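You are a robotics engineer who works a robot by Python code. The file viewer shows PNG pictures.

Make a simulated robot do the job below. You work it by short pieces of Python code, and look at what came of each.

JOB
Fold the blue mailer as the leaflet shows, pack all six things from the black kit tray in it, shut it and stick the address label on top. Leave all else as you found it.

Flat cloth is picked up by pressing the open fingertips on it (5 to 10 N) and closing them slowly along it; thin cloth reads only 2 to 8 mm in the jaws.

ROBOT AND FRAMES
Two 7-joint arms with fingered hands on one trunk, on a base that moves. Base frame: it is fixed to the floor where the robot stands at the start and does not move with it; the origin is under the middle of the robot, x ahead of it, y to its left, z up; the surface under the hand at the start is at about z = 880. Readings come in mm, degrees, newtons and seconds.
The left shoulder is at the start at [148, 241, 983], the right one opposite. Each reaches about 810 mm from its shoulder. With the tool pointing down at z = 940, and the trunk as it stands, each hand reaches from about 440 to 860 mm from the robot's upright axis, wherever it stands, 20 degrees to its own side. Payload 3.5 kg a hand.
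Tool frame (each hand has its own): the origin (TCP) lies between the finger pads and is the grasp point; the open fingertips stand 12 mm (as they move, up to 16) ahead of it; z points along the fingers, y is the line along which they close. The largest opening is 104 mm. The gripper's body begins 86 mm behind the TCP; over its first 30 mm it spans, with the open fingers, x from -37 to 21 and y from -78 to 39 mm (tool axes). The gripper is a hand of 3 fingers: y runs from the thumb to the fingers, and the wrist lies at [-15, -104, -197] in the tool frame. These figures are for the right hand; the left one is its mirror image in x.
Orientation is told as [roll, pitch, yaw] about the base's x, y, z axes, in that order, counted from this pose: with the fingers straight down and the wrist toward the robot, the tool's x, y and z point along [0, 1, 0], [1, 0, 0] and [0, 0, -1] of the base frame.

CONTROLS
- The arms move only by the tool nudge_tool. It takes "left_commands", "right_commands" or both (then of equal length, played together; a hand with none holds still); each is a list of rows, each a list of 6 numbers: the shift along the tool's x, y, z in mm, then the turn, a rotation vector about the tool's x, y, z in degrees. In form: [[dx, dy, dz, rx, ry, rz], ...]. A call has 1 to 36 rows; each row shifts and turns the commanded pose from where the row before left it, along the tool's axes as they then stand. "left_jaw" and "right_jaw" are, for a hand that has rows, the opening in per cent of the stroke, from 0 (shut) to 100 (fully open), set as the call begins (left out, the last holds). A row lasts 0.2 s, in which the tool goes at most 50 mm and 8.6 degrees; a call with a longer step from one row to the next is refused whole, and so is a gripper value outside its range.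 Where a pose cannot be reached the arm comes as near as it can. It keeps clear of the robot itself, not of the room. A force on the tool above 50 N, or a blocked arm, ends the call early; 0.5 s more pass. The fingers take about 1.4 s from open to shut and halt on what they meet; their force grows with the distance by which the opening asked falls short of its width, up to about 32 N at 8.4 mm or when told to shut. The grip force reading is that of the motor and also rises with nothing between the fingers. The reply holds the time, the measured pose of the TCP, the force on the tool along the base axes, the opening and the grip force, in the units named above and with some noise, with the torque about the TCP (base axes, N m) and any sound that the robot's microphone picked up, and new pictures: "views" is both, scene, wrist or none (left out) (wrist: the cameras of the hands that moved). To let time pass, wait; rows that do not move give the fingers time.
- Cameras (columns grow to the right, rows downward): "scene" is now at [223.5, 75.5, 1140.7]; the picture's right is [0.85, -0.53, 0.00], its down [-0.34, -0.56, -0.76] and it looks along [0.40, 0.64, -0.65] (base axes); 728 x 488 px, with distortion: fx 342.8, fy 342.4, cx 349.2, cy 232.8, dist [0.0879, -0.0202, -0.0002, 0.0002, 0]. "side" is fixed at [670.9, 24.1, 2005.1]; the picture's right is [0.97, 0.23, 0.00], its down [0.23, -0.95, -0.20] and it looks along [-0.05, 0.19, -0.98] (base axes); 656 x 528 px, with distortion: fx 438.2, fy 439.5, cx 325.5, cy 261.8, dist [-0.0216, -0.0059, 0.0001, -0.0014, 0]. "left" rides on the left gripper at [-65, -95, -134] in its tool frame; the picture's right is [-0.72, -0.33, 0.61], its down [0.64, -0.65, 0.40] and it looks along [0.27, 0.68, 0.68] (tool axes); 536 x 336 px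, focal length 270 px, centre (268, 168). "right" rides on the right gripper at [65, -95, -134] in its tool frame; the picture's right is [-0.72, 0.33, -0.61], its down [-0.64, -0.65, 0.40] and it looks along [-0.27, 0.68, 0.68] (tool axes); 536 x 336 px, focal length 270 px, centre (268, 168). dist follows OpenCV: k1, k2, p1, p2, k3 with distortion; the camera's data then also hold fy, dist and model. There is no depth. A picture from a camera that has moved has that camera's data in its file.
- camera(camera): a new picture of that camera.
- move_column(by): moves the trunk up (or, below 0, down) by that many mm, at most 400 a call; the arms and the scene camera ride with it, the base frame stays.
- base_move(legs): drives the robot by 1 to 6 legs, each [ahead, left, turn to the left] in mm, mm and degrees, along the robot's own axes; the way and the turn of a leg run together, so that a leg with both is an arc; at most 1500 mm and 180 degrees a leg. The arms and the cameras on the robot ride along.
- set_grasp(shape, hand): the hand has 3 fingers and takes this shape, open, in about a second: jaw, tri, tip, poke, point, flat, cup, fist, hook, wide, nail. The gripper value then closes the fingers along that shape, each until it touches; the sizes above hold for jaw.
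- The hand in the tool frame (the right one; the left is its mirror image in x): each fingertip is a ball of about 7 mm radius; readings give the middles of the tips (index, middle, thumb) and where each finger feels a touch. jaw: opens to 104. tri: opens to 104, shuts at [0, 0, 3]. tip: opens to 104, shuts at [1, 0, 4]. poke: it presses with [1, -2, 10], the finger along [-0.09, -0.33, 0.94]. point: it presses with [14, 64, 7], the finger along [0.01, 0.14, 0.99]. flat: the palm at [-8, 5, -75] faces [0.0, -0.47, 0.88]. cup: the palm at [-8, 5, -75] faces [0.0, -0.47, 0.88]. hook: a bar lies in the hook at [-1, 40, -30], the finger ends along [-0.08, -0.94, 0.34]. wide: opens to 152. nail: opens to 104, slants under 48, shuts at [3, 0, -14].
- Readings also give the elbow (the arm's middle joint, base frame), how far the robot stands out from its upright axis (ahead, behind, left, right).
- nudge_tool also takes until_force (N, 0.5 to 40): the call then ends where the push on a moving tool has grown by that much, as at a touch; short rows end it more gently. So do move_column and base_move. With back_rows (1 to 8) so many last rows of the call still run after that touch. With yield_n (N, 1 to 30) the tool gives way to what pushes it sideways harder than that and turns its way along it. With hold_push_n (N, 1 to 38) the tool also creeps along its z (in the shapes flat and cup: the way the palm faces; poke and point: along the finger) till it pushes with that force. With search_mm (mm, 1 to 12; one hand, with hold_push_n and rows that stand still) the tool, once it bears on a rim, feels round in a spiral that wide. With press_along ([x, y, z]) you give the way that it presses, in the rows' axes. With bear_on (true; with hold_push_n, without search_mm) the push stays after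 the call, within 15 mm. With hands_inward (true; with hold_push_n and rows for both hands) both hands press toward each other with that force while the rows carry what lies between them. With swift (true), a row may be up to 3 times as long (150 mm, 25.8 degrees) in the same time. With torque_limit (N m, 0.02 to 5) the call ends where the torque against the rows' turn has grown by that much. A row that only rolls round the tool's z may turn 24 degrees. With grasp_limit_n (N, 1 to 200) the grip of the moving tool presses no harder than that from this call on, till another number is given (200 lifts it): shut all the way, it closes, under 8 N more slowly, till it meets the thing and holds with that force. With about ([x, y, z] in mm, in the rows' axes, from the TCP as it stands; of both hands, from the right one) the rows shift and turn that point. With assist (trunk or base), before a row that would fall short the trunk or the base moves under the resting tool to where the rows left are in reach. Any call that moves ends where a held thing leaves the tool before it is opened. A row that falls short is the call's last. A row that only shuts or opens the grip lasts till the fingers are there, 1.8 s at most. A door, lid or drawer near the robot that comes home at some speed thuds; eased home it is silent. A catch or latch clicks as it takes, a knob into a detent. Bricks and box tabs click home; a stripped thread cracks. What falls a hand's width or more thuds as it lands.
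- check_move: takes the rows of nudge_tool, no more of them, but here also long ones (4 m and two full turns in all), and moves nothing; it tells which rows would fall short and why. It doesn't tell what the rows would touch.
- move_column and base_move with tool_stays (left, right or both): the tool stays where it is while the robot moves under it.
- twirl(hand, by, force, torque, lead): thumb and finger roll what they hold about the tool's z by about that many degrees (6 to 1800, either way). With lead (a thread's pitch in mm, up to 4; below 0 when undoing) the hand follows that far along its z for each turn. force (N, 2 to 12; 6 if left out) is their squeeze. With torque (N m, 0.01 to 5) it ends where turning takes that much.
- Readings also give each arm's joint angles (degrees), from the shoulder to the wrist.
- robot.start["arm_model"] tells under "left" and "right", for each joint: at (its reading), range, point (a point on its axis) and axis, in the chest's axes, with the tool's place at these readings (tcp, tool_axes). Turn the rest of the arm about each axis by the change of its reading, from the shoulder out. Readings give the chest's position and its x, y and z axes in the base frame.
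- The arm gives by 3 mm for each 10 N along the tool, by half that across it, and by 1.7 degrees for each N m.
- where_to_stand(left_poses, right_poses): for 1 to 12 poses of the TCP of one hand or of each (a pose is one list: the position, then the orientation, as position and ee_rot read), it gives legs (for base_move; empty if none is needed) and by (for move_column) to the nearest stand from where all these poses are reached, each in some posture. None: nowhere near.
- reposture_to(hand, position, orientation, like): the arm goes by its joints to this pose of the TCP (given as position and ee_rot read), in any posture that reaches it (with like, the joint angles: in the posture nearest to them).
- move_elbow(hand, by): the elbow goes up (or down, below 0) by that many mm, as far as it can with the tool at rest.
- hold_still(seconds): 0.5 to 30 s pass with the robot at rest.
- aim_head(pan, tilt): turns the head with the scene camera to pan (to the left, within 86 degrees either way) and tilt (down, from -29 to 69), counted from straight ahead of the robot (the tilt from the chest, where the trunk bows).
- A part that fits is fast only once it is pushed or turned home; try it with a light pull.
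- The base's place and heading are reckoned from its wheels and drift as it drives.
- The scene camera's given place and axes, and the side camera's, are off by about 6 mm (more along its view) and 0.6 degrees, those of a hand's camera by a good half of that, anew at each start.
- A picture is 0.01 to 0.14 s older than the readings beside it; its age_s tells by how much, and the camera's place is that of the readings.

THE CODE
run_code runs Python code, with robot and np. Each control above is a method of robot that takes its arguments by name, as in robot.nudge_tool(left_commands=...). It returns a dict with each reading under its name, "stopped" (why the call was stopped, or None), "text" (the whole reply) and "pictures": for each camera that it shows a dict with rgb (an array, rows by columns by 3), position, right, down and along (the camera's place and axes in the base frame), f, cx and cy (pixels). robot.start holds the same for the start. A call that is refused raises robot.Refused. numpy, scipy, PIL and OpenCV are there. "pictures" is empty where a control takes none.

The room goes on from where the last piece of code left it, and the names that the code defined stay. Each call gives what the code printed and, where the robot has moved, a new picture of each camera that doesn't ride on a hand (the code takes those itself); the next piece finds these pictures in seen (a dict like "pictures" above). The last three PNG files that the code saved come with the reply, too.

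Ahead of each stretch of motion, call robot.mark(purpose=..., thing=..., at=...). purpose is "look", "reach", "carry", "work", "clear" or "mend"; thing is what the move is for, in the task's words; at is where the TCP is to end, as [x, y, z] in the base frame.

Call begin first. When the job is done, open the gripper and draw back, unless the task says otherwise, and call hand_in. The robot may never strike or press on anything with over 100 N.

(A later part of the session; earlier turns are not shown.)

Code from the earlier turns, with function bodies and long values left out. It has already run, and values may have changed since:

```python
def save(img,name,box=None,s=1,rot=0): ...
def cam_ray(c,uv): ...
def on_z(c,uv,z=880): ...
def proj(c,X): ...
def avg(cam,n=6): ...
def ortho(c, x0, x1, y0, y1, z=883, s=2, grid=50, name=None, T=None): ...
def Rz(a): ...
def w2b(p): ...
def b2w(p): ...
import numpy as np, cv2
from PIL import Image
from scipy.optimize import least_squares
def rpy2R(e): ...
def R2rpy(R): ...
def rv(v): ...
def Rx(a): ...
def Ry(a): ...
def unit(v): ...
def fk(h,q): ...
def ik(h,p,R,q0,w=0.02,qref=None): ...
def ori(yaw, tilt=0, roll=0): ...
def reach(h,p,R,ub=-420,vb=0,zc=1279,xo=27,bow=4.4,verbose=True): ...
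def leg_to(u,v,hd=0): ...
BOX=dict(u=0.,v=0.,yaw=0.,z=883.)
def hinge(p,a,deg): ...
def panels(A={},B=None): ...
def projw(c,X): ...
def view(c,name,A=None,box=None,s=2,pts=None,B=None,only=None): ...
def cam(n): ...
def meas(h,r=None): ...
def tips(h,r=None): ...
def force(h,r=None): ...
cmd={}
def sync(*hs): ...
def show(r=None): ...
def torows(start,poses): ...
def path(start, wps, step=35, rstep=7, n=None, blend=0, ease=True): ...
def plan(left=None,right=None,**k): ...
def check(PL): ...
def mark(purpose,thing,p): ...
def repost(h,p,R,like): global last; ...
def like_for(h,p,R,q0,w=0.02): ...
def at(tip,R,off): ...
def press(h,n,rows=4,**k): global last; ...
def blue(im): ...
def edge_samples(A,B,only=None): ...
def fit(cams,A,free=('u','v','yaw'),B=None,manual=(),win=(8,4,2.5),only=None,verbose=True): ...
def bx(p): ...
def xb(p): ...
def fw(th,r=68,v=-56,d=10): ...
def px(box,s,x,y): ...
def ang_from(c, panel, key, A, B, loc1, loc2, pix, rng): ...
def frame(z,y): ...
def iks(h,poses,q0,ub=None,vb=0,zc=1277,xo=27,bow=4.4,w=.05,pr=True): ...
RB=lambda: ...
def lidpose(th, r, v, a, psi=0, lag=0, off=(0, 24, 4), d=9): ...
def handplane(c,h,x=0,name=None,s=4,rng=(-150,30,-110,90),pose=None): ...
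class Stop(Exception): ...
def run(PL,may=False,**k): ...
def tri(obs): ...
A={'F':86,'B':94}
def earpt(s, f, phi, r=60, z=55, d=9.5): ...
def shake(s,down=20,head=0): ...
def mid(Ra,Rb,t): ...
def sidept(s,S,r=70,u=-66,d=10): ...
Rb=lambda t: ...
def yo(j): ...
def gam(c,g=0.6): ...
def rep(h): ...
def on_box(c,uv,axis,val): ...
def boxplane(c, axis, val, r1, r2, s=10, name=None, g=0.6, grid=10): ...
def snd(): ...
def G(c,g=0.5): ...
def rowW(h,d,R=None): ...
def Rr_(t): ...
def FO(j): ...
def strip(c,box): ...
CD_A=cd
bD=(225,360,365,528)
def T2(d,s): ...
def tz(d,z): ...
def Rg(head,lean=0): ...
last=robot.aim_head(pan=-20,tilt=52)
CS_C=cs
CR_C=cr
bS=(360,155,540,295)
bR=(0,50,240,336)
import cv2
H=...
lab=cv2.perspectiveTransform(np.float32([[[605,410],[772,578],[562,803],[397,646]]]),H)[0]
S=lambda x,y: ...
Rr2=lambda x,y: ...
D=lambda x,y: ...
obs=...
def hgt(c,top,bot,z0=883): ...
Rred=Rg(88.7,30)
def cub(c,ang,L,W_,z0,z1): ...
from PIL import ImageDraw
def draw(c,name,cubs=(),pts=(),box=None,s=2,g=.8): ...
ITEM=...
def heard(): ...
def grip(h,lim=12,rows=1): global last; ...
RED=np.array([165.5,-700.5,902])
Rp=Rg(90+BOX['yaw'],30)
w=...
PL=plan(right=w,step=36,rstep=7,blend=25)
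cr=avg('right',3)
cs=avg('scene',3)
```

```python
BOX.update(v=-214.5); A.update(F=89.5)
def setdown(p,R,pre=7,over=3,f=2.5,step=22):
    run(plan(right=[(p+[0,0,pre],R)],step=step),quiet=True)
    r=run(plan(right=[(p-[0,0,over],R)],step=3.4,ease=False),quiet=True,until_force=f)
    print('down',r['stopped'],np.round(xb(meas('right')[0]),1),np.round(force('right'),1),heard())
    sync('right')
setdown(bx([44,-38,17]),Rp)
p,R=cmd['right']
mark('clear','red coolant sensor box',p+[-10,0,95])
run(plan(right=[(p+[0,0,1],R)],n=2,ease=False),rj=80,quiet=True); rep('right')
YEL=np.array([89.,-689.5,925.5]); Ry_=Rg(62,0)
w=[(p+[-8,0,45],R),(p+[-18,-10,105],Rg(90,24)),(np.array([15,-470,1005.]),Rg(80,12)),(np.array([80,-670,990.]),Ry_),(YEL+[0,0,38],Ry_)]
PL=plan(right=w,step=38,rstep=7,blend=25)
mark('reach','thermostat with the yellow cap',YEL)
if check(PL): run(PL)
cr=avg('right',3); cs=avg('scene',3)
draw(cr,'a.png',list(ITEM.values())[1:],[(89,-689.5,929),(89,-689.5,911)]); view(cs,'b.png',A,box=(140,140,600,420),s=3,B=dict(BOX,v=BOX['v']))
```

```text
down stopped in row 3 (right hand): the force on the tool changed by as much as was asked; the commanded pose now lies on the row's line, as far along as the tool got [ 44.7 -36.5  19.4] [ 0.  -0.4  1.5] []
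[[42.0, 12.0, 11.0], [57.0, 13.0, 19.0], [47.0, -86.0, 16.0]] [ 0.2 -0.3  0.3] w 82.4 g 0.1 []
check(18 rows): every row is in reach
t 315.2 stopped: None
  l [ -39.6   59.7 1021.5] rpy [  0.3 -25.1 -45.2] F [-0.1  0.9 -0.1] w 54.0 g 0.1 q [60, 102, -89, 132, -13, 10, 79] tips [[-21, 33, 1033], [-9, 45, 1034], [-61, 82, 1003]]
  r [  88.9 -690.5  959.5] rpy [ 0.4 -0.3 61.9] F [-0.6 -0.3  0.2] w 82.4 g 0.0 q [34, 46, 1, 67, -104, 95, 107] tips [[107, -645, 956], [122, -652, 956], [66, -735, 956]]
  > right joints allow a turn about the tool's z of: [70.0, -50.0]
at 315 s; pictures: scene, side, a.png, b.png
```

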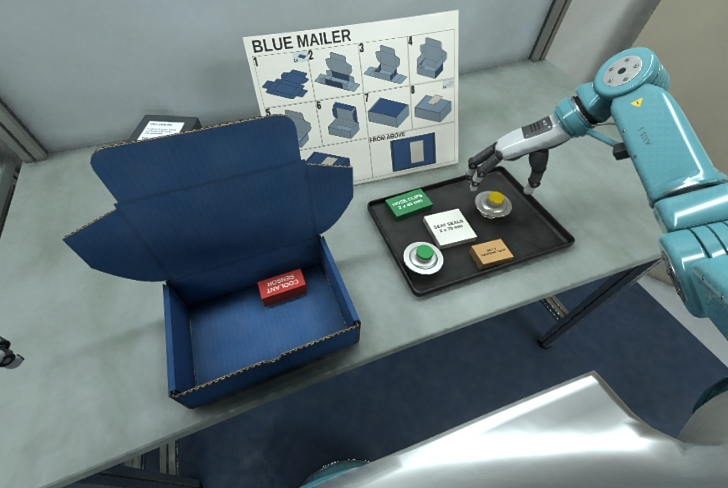

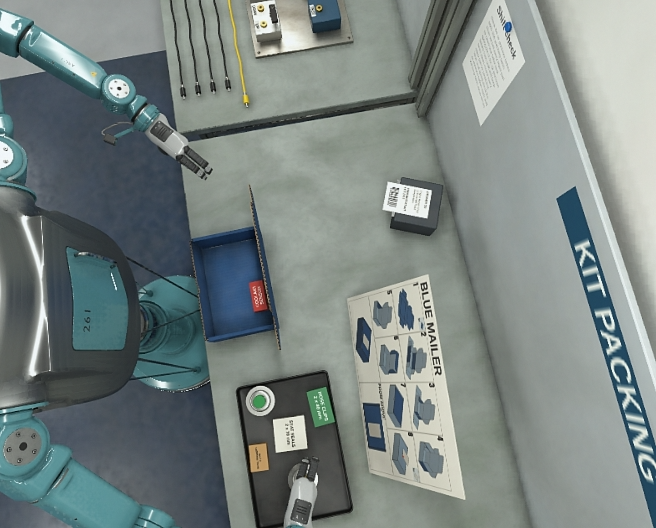

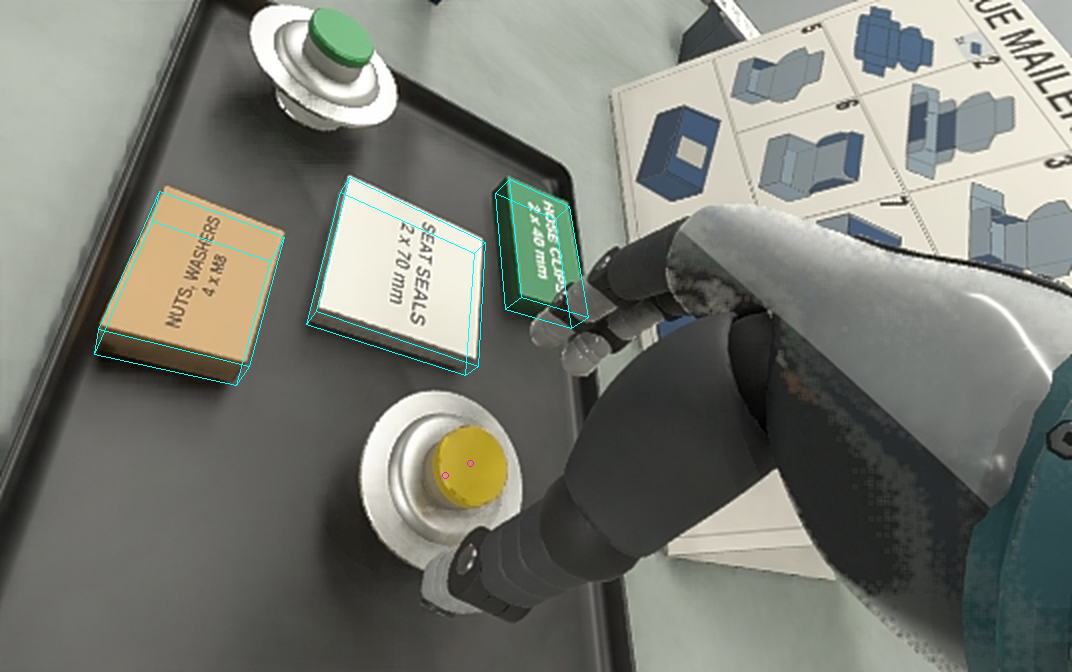

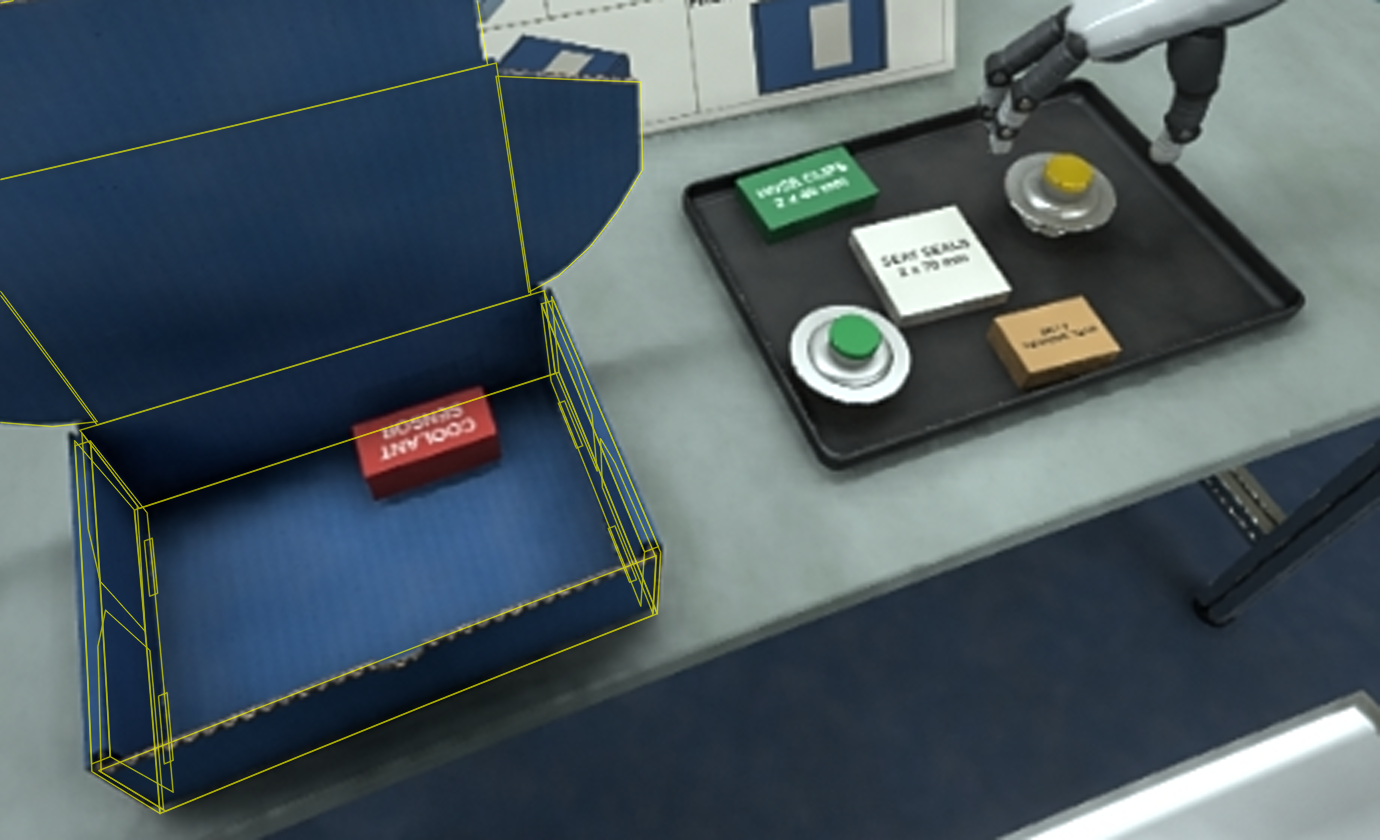

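```python
CR_D=cr
print('green cap',np.round(tri([(CS_C,S(520,777)),(CR_D,px((0,0),2,342,37))]),1),'yellow',np.round(tri([(CS_C,S(1087,335)),(CR_D,px((0,0),2,474,466))]),1))
sync('right')
YEL=np.array([89.,-690,926.])+Ry_[:,0]*2.5
run(plan(right=[(YEL,Ry_)],step=12),rj=48,quiet=True); print(np.round(force('right'),1),last.get('right_touch'))
grip('right',16)
Rq=Rg(75+BOX['yaw'],0); PY=bx([40,61,0])+Rq[:,0]*2.5; PY[2]=YEL[2]+1.2
w=[(YEL+[0,0,45],Ry_),(np.array([60,-640,1015.]),Ry_),(np.array([10,-480,1028.]),Rg(72,6)),(bx([15,-40,142]),Rg(76,6)),(PY+[-6,-4,85],Rq),(PY+[0,0,45],Rq)]
PL=plan(right=w,step=36,rstep=7,blend=25)
mark('carry','thermostat with the yellow cap',PY)
if last['right_gripper_width']>18 and check(PL): run(PL)
cr=avg('right',3); cs=avg('scene',3)
view(cr,'a.png',A,s=2,B=BOX); view(cs,'b.png',A,box=(140,140,420,420),s=4,B=BOX)
```

```text
green cap [  20.1 -501.2  928.1] yellow [  90.5 -690.4  930.2]
[-0.5  0.2  0.1] None
grip [  87.3 -689.2  927.1] [-0.2  0.3  4.9] w 25.6 g 12.8 [[2.3, 19.2, 10.9], [-7.2, 18.4, 11.6], [-2.9, -20.8, 7.1]] []
check(21 rows): every row is in reach
t 322.9 stopped: stopped in row 21 (right hand): the held thing left the tool; the commanded pose is now the measured one
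  l [ -39.7   59.7 1021.4] rpy [  0.3 -25.1 -45.2] F [-0.3 -0.2  0.4] w 54.0 g 0.0 q [59, 102, -89, 132, -13, 10, 79] tips [[-21, 33, 1033], [-10, 45, 1034], [-61, 82, 1003]]
  r [  32.1 -151.4  973.3] rpy [-0.1  0.3 76.6] F [-1.2  0.2 -0.9] w 2.6 g 0.1 q [42, 0, -45, 96, -138, 86, 162] tips [[28, -143, 969], [45, -145, 969], [30, -161, 971]]
  > right joints allow a turn about the tool's z of: [20.0, -90.0]
  > stopped in row 21 (right hand): the held thing left the tool; the commanded pose is now the measured one
Traceback (most recent call last):
  File "code115", line 11, in <module>
    if last['right_gripper_width']>18 and check(PL): run(PL)
                                                     ~~~^^^^
  File "code34", line 8, in run
    raise Stop(r['stopped'])
Stop: stopped in row 21 (right hand): the held thing left the tool; the commanded pose is now the measured one
at 323 s; pictures: scene, side
```

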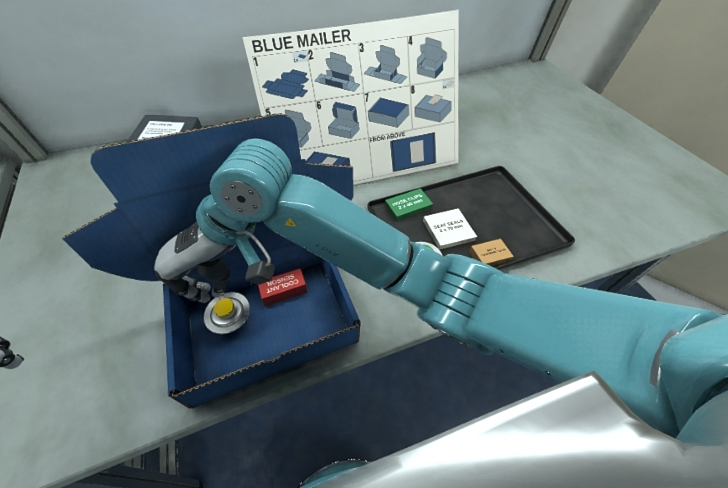

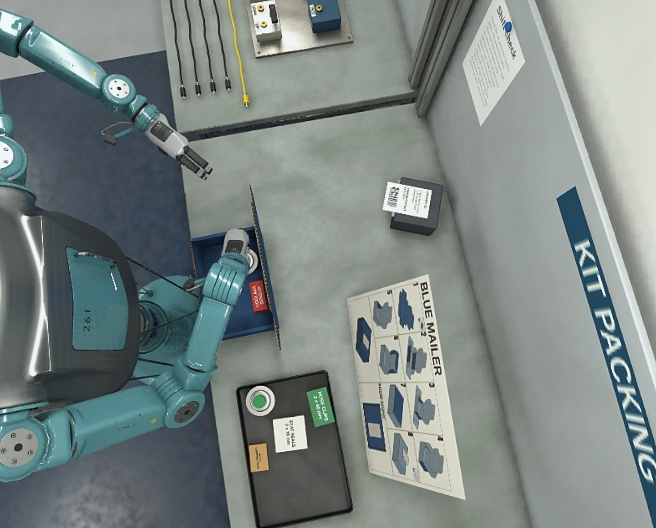

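```python
print(heard()); sync('right')
cr=avg('right',4); cs=avg('scene',5)
view(cr,'a.png',A,s=2,B=BOX); b=(150,250,370,420); view(cs,'b.png',A,box=b,s=6,B=BOX)
save(G(CR_D,.8),'c.png',box=(115,0,215,75),s=10)
```

```text
[]
at 323 s; pictures: a.png, b.png, c.png
```

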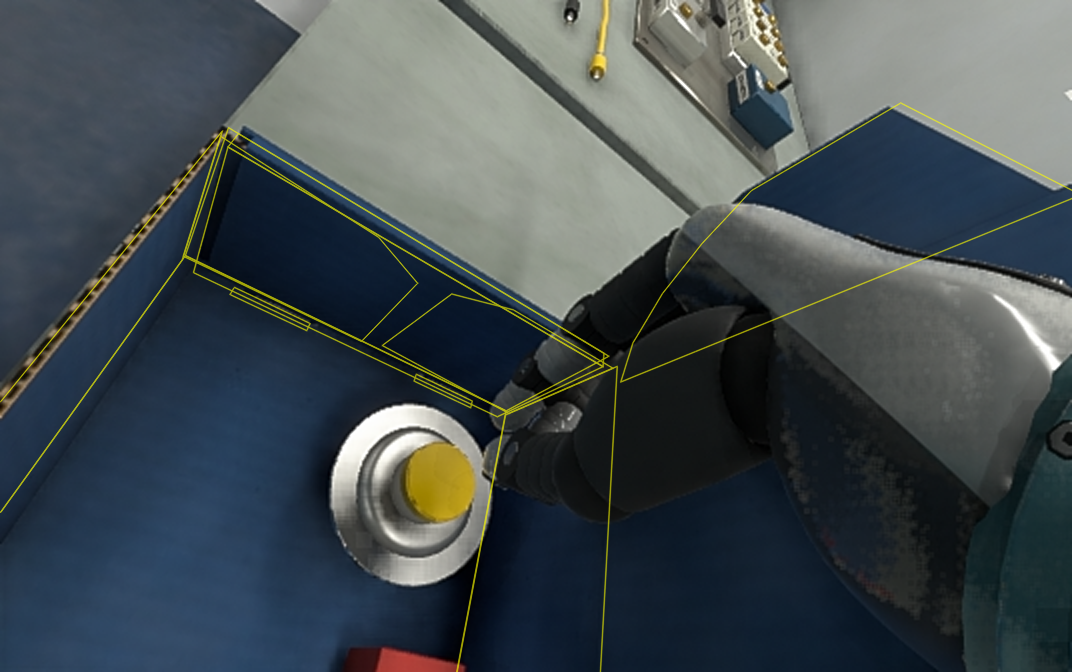

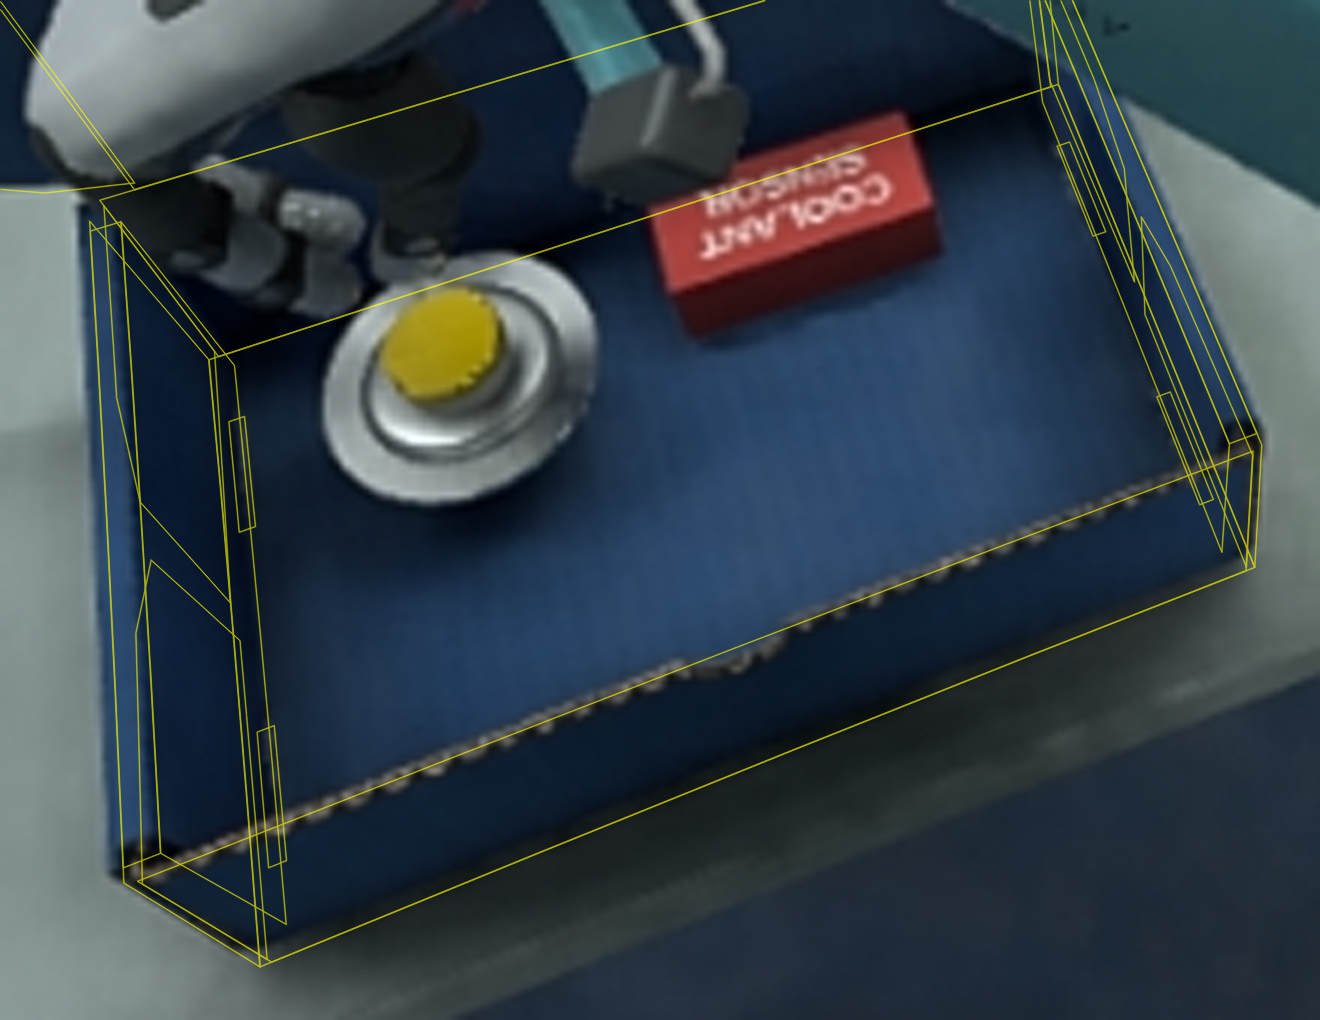

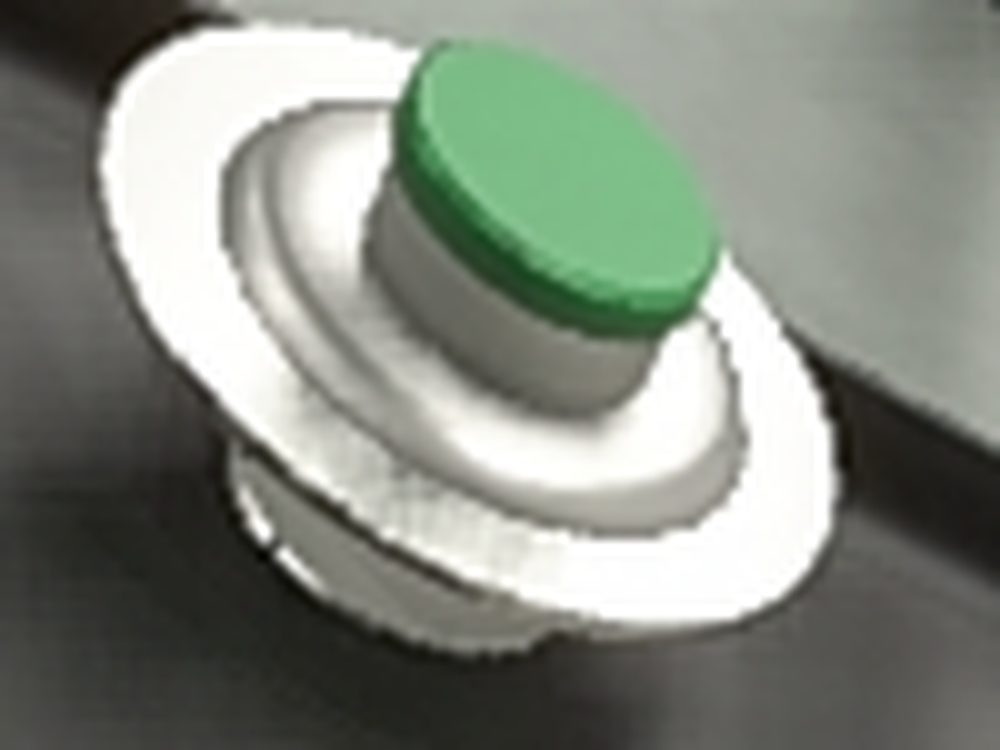

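```python
print('ycap',np.round(xb(tri([(cs,px(b,6,441,343)),(cr,px((0,0),2,440,482))])),1),'disc',np.round(xb(tri([(cs,px(b,6,460,378)),(cr,px((0,0),2,411,495))])),1))
print('red',[np.round(xb(b2w(on_z(cs,px(b,6,*q),883.5+28)[0])),1) for q in ((672,292),(938,205),(905,110))])
bb=(115,0,215,75)
def ring(c,r,z): return [(c[0]+r*np.cos(t),c[1]+r*np.sin(t),z) for t in np.linspace(0,6.28,28)]
cG=(20.1,-501.2)
draw(CR_D,'a.png',pts=ring(cG,14,928)+ring(cG,13,915)+ring(cG,31.5,909)+ring(cG,21,910)+ring(cG,19,884),box=bb,s=10)
draw(CS_C,'b.png',pts=ring(cG,14,928)+ring(cG,31.5,909),box=(395,235,455,285),s=14)
```

```text
ycap [28.2 53.8 55.8] disc [28.5 54.1 34.5]
red [array([37.7, -0.4, 28. ]), array([ 37.1, -75.5,  28. ]), array([ 70.9, -75.6,  28. ])]
at 323 s; pictures: a.png, b.png
```

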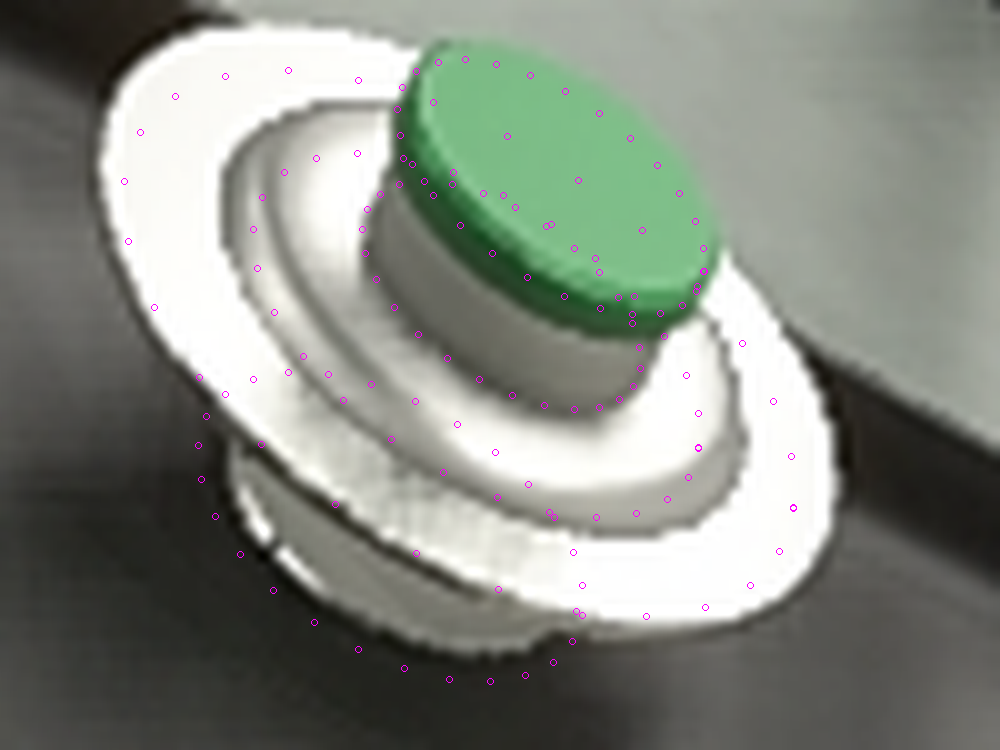

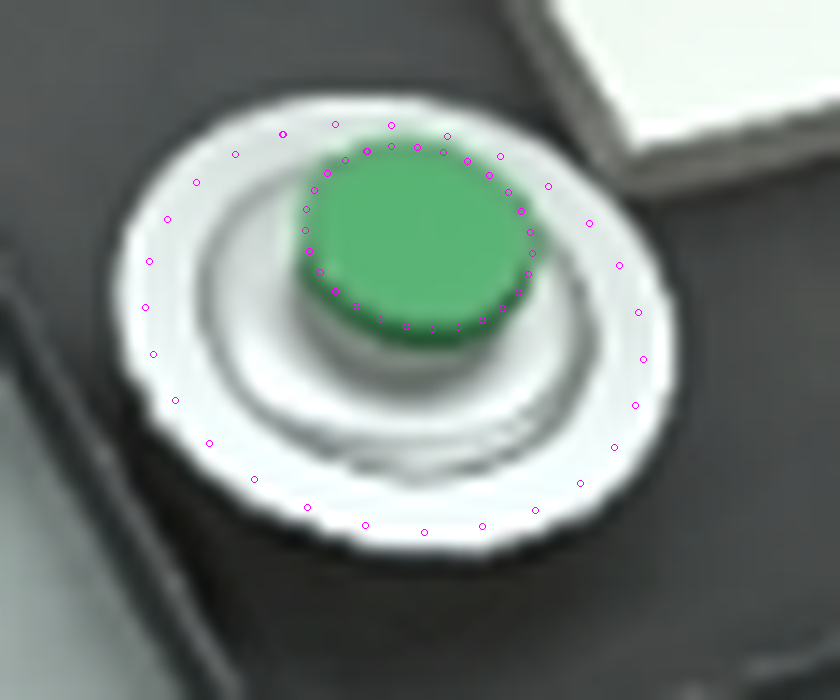

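```python
print(np.round(xb(b2w(on_z(cs,px(b,6,441,343),883.5+47)[0])),1),np.round(xb(b2w(on_z(cr,px((0,0),2,440,482),883.5+47)[0])),1))
p,R=cmd['right']
GRN=np.array([156.,-541,896]); Rgr=Rg(93.3,0)
w=[(bx([18,25,120]),Rg(80,3)),(np.array([10,-470,1005.]),Rg(88,8)),(np.array([135,-540,975.]),Rg(92,5)),(GRN+[0,0,32],Rgr)]
PL=plan(right=w,step=36,rstep=7,blend=25)
mark('reach','green hose clips box',GRN)
if check(PL): run(PL,rj=94)
sync('right')
cr=avg('right',3); cs=avg('scene',3)
ITEM['green']=cub((158.5,-541),93.5,84,49,883,898.5); ITEM['white']=cub((76,-590),86.4,76.5,76.5,883,895.5); ITEM['brown']=cub((-3.5,-628),88,58,42,883,903.5)
draw(cr,'a.png',list(ITEM.values())[1:])
```

```text
[34.1 55.8 47. ] [31.7 56.7 47. ]
check(17 rows): every row is in reach
t 326.9 stopped: None
  l [ -39.8   59.8 1021.4] rpy [  0.3 -25.  -45.2] F [ 0.1  0.9 -0.1] w 54.0 g 0.1 q [59, 102, -89, 132, -13, 10, 79] tips [[-21, 33, 1033], [-10, 45, 1034], [-61, 82, 1003]]
  r [ 156.8 -540.8  930. ] rpy [ 0.   0.  93.4] F [-0.2  1.2  0.5] w 95.9 g 0.0 q [58, 29, -27, 45, -104, 96, 86] tips [[147, -487, 926], [165, -486, 926], [160, -597, 928]]
  > right joints allow a turn about the tool's z of: [80.0, -10.0]
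at 327 s; pictures: scene, side, a.png
```

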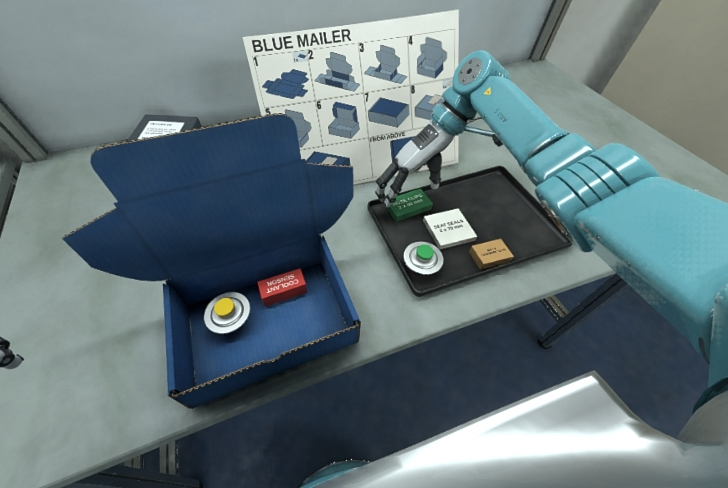

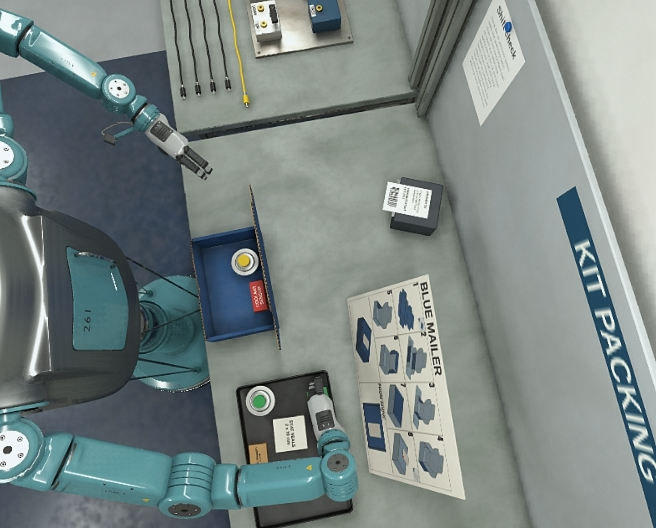

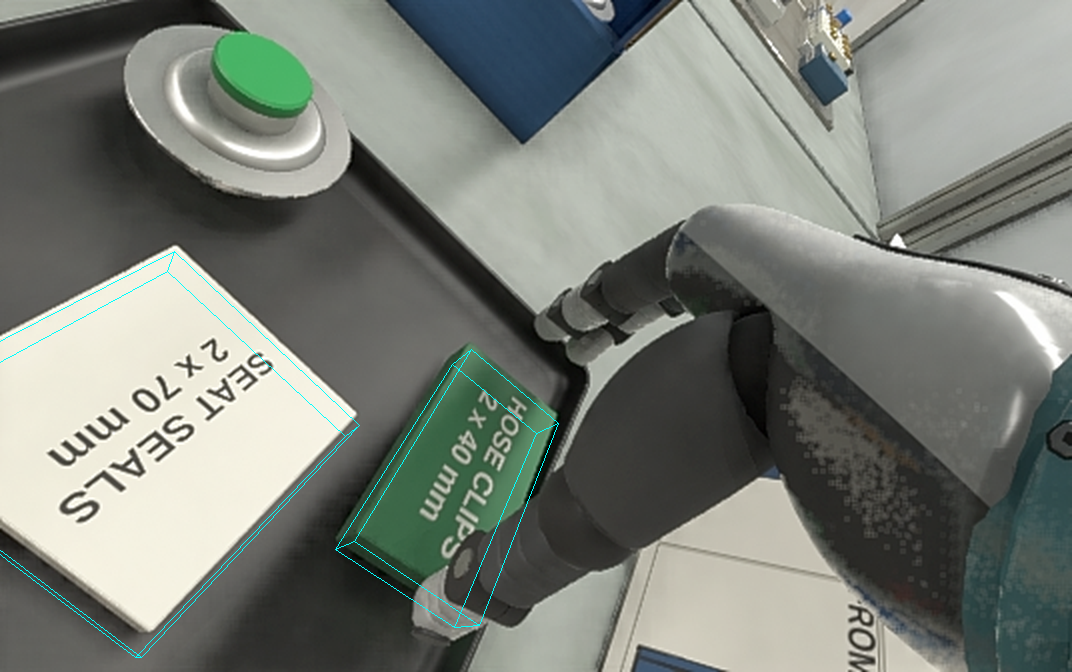

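```python
CR_E=cr
def pickdown(p,R,pre=8,over=3):
    run(plan(right=[(p+[0,0,pre],R)],step=13),quiet=True)
    r=robot_touch(p-[0,0,over],R)
def robot_touch(p,R,f=2.5):
    r=run(plan(right=[(p,R)],step=3.6,ease=False),quiet=True,until_force=f)
    print('touch',bool(r['stopped']),np.round(meas('right')[0],1),np.round(force('right'),1),last.get('right_touch')); sync('right'); return r
GRN=np.array([156.,-539.5,896])
pickdown(GRN,Rgr)
p,R=cmd['right']; zt=p[2]
run(plan(right=[(p+[0,0,1.2],R)],n=1,ease=False),rj=0,quiet=True,grasp_limit_n=12)
if last['right_grasp_force']<10: grip('right',12)
print(last['right_gripper_width'],last['right_grasp_force'],last.get('right_touch'),np.round(force('right'),1),np.round(meas('right')[0],1))
```

```text
touch True [ 156.  -538.7  896.1] [ 0.1 -0.8  1. ] [None, [-7.4, 57.9, 12.0], None]
grip [ 156.  -540.1  896.3] [-0.3  1.1 -1. ] w 88.5 g 12.1 [[6.3, 42.2, -4.9], [-11.4, 41.9, 4.4], [1.2, -42.0, -2.3]] []
88.5 12.1 [[6.3, 42.2, -4.9], [-11.4, 41.9, 4.4], [1.2, -42.0, -2.3]] [-0.3  1.1 -1. ] [ 156.  -540.1  896.3]
at 331 s; pictures: scene, side
```

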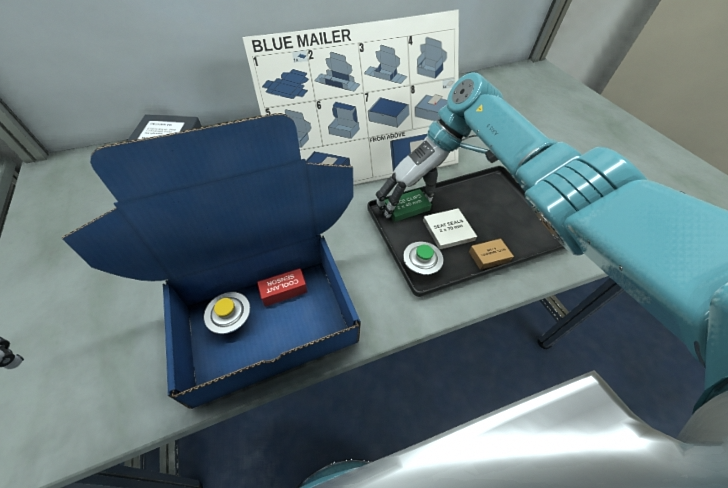

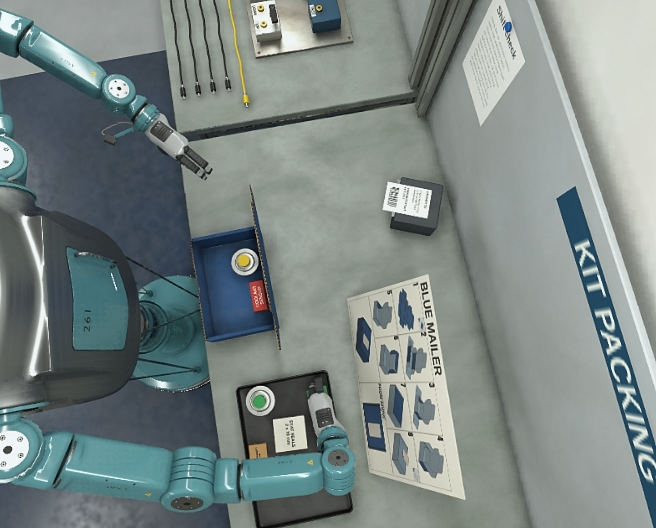

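```python
sync('right'); p,R=cmd['right']
Rp=Rg(90+BOX['yaw'],0); PG=bx([-37.5,41,12.5])
w=[(p+[0,0,35],R),(np.array([115,-535,985.]),Rg(93,4)),(np.array([5,-470,1000.]),Rg(92,6)),(bx([-32,0,116]),Rg(92,4)),(PG+[0,0,88],Rp),(PG+[0,0,48],Rp)]
PL=plan(right=w,step=34,rstep=7,blend=20)
mark('carry','green hose clips box',PG)
if check(PL): run(PL)
cr=avg('right',3); cs=avg('scene',3); cd=avg('side',3)
view(cr,'a.png',A,s=2,B=BOX); save(G(cd,.7),'b.png',box=(175,200,295,360),s=7)
```

```text
check(20 rows): every row is in reach
t 335.4 stopped: None
  l [ -39.7   59.7 1021.4] rpy [  0.3 -25.1 -45.2] F [ 0.1  0.  -0.3] w 54.0 g 0.0 q [59, 103, -89, 132, -13, 10, 79] tips [[-21, 33, 1033], [-10, 45, 1034], [-61, 82, 1003]]
  r [ -42.5 -172.1  945.4] rpy [ 0.1 -0.3 91.5] F [-0.3 -0.1 -0.5] w 87.1 g 11.9 q [35, 8, -50, 107, -129, 86, 154] tips [[-50, -124, 940], [-32, -126, 941], [-42, -221, 941]]
  > right_touch: [[6.2, 41.1, -4.8], [-11.2, 40.7, 3.4], [-0.3, -43.1, -1.0]]
  > right joints allow a turn about the tool's z of: [30.0, -360.0]
at 335 s; pictures: scene, side, a.png, b.png
```

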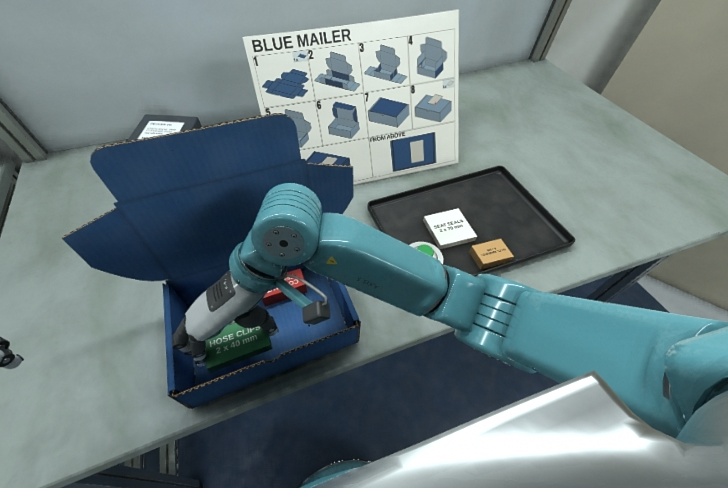

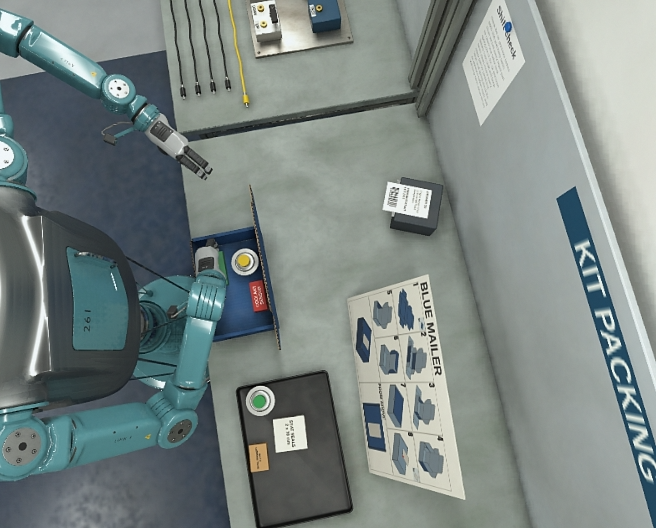

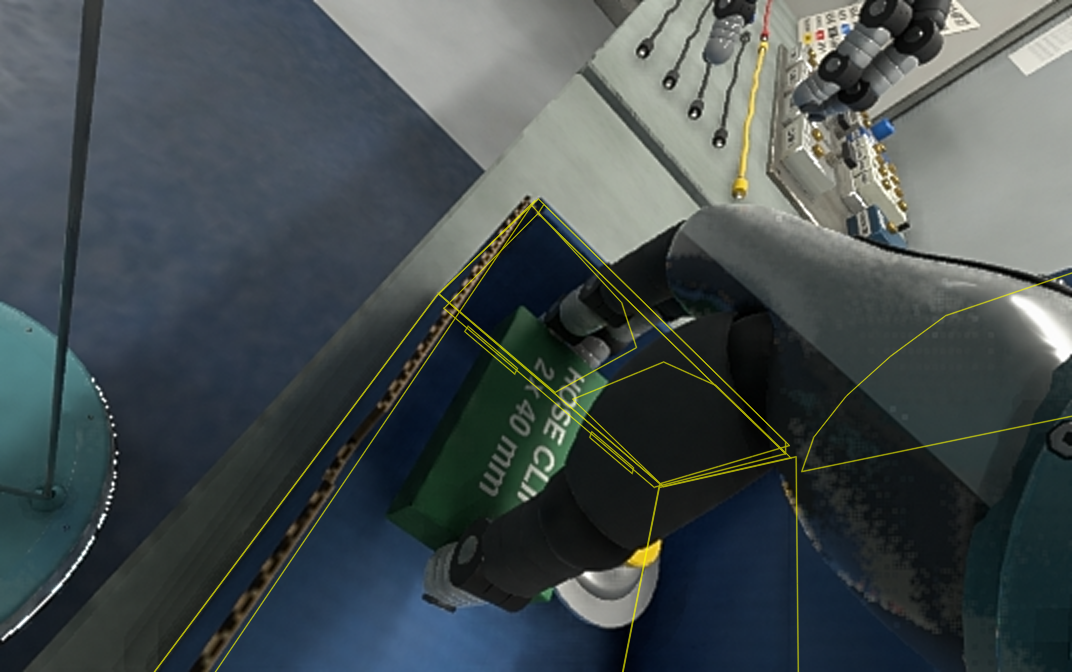

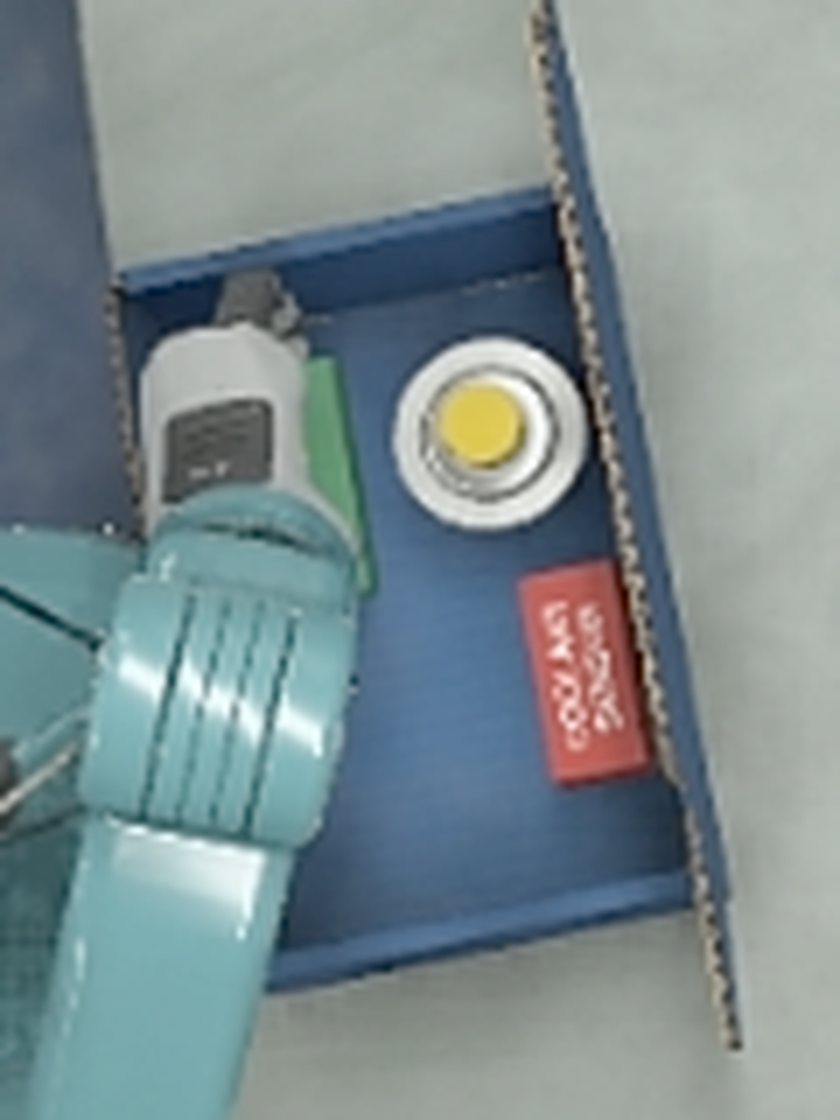

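```python
sync('right')
PG=bx([-35.5,41,12.5]); setdown(PG,Rp)
p,R=cmd['right']
mark('clear','green hose clips box',p+[0,0,100])
run(plan(right=[(p+[0,0,1],R)],n=2,ease=False),rj=92,quiet=True); rep('right')
BRN=np.array([-6.,-627,898]); Rbr=Rg(88,0)
w=[(p+[0,-2,45],R),(p+[0,-12,100],Rg(91,3)),(np.array([-15,-450,1000.]),Rg(90,6)),(np.array([-8,-615,975.]),Rg(88,2)),(BRN+[0,0,30],Rbr)]
PL=plan(right=w,step=38,rstep=7,blend=22)
mark('reach','brown nuts and washers box',BRN)
if check(PL): run(PL)
sync('right'); cr=avg('right',3); cs=avg('scene',3)
draw(cr,'a.png',list(ITEM.values())[2:]); view(cs,'b.png',A,box=(150,250,370,420),s=5,B=BOX)
```

```text
down stopped in row 3 (right hand): the force on the tool changed by as much as was asked; the commanded pose now lies on the row's line, as far along as the tool got [-34.2  40.   12.5] [ 0.1 -0.4  0.4] []
[[-40.0, 94.0, 10.0], [-23.0, 93.0, 9.0], [-34.0, -14.0, 10.0]] [0.5 1.  0.1] w 95.6 g 0.1 []
check(18 rows): every row is in reach
t 343.5 stopped: None
  l [ -39.7   59.7 1021.5] rpy [  0.3 -25.1 -45.2] F [ 0.  -0.9  0.2] w 54.0 g 0.1 q [59, 103, -89, 132, -13, 10, 79] tips [[-21, 33, 1033], [-10, 45, 1034], [-61, 82, 1003]]
  r [  -4.8 -627.9  927.9] rpy [-0.3  0.1 88. ] F [0.4 0.  0. ] w 96.0 g 0.0 q [13, 55, -4, 90, -88, 92, 97] tips [[-9, -574, 924], [8, -574, 924], [-7, -683, 925]]
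  > right joints allow a turn about the tool's z of: [100.0, -280.0]
at 343 s; pictures: scene, side, a.png, b.png
```

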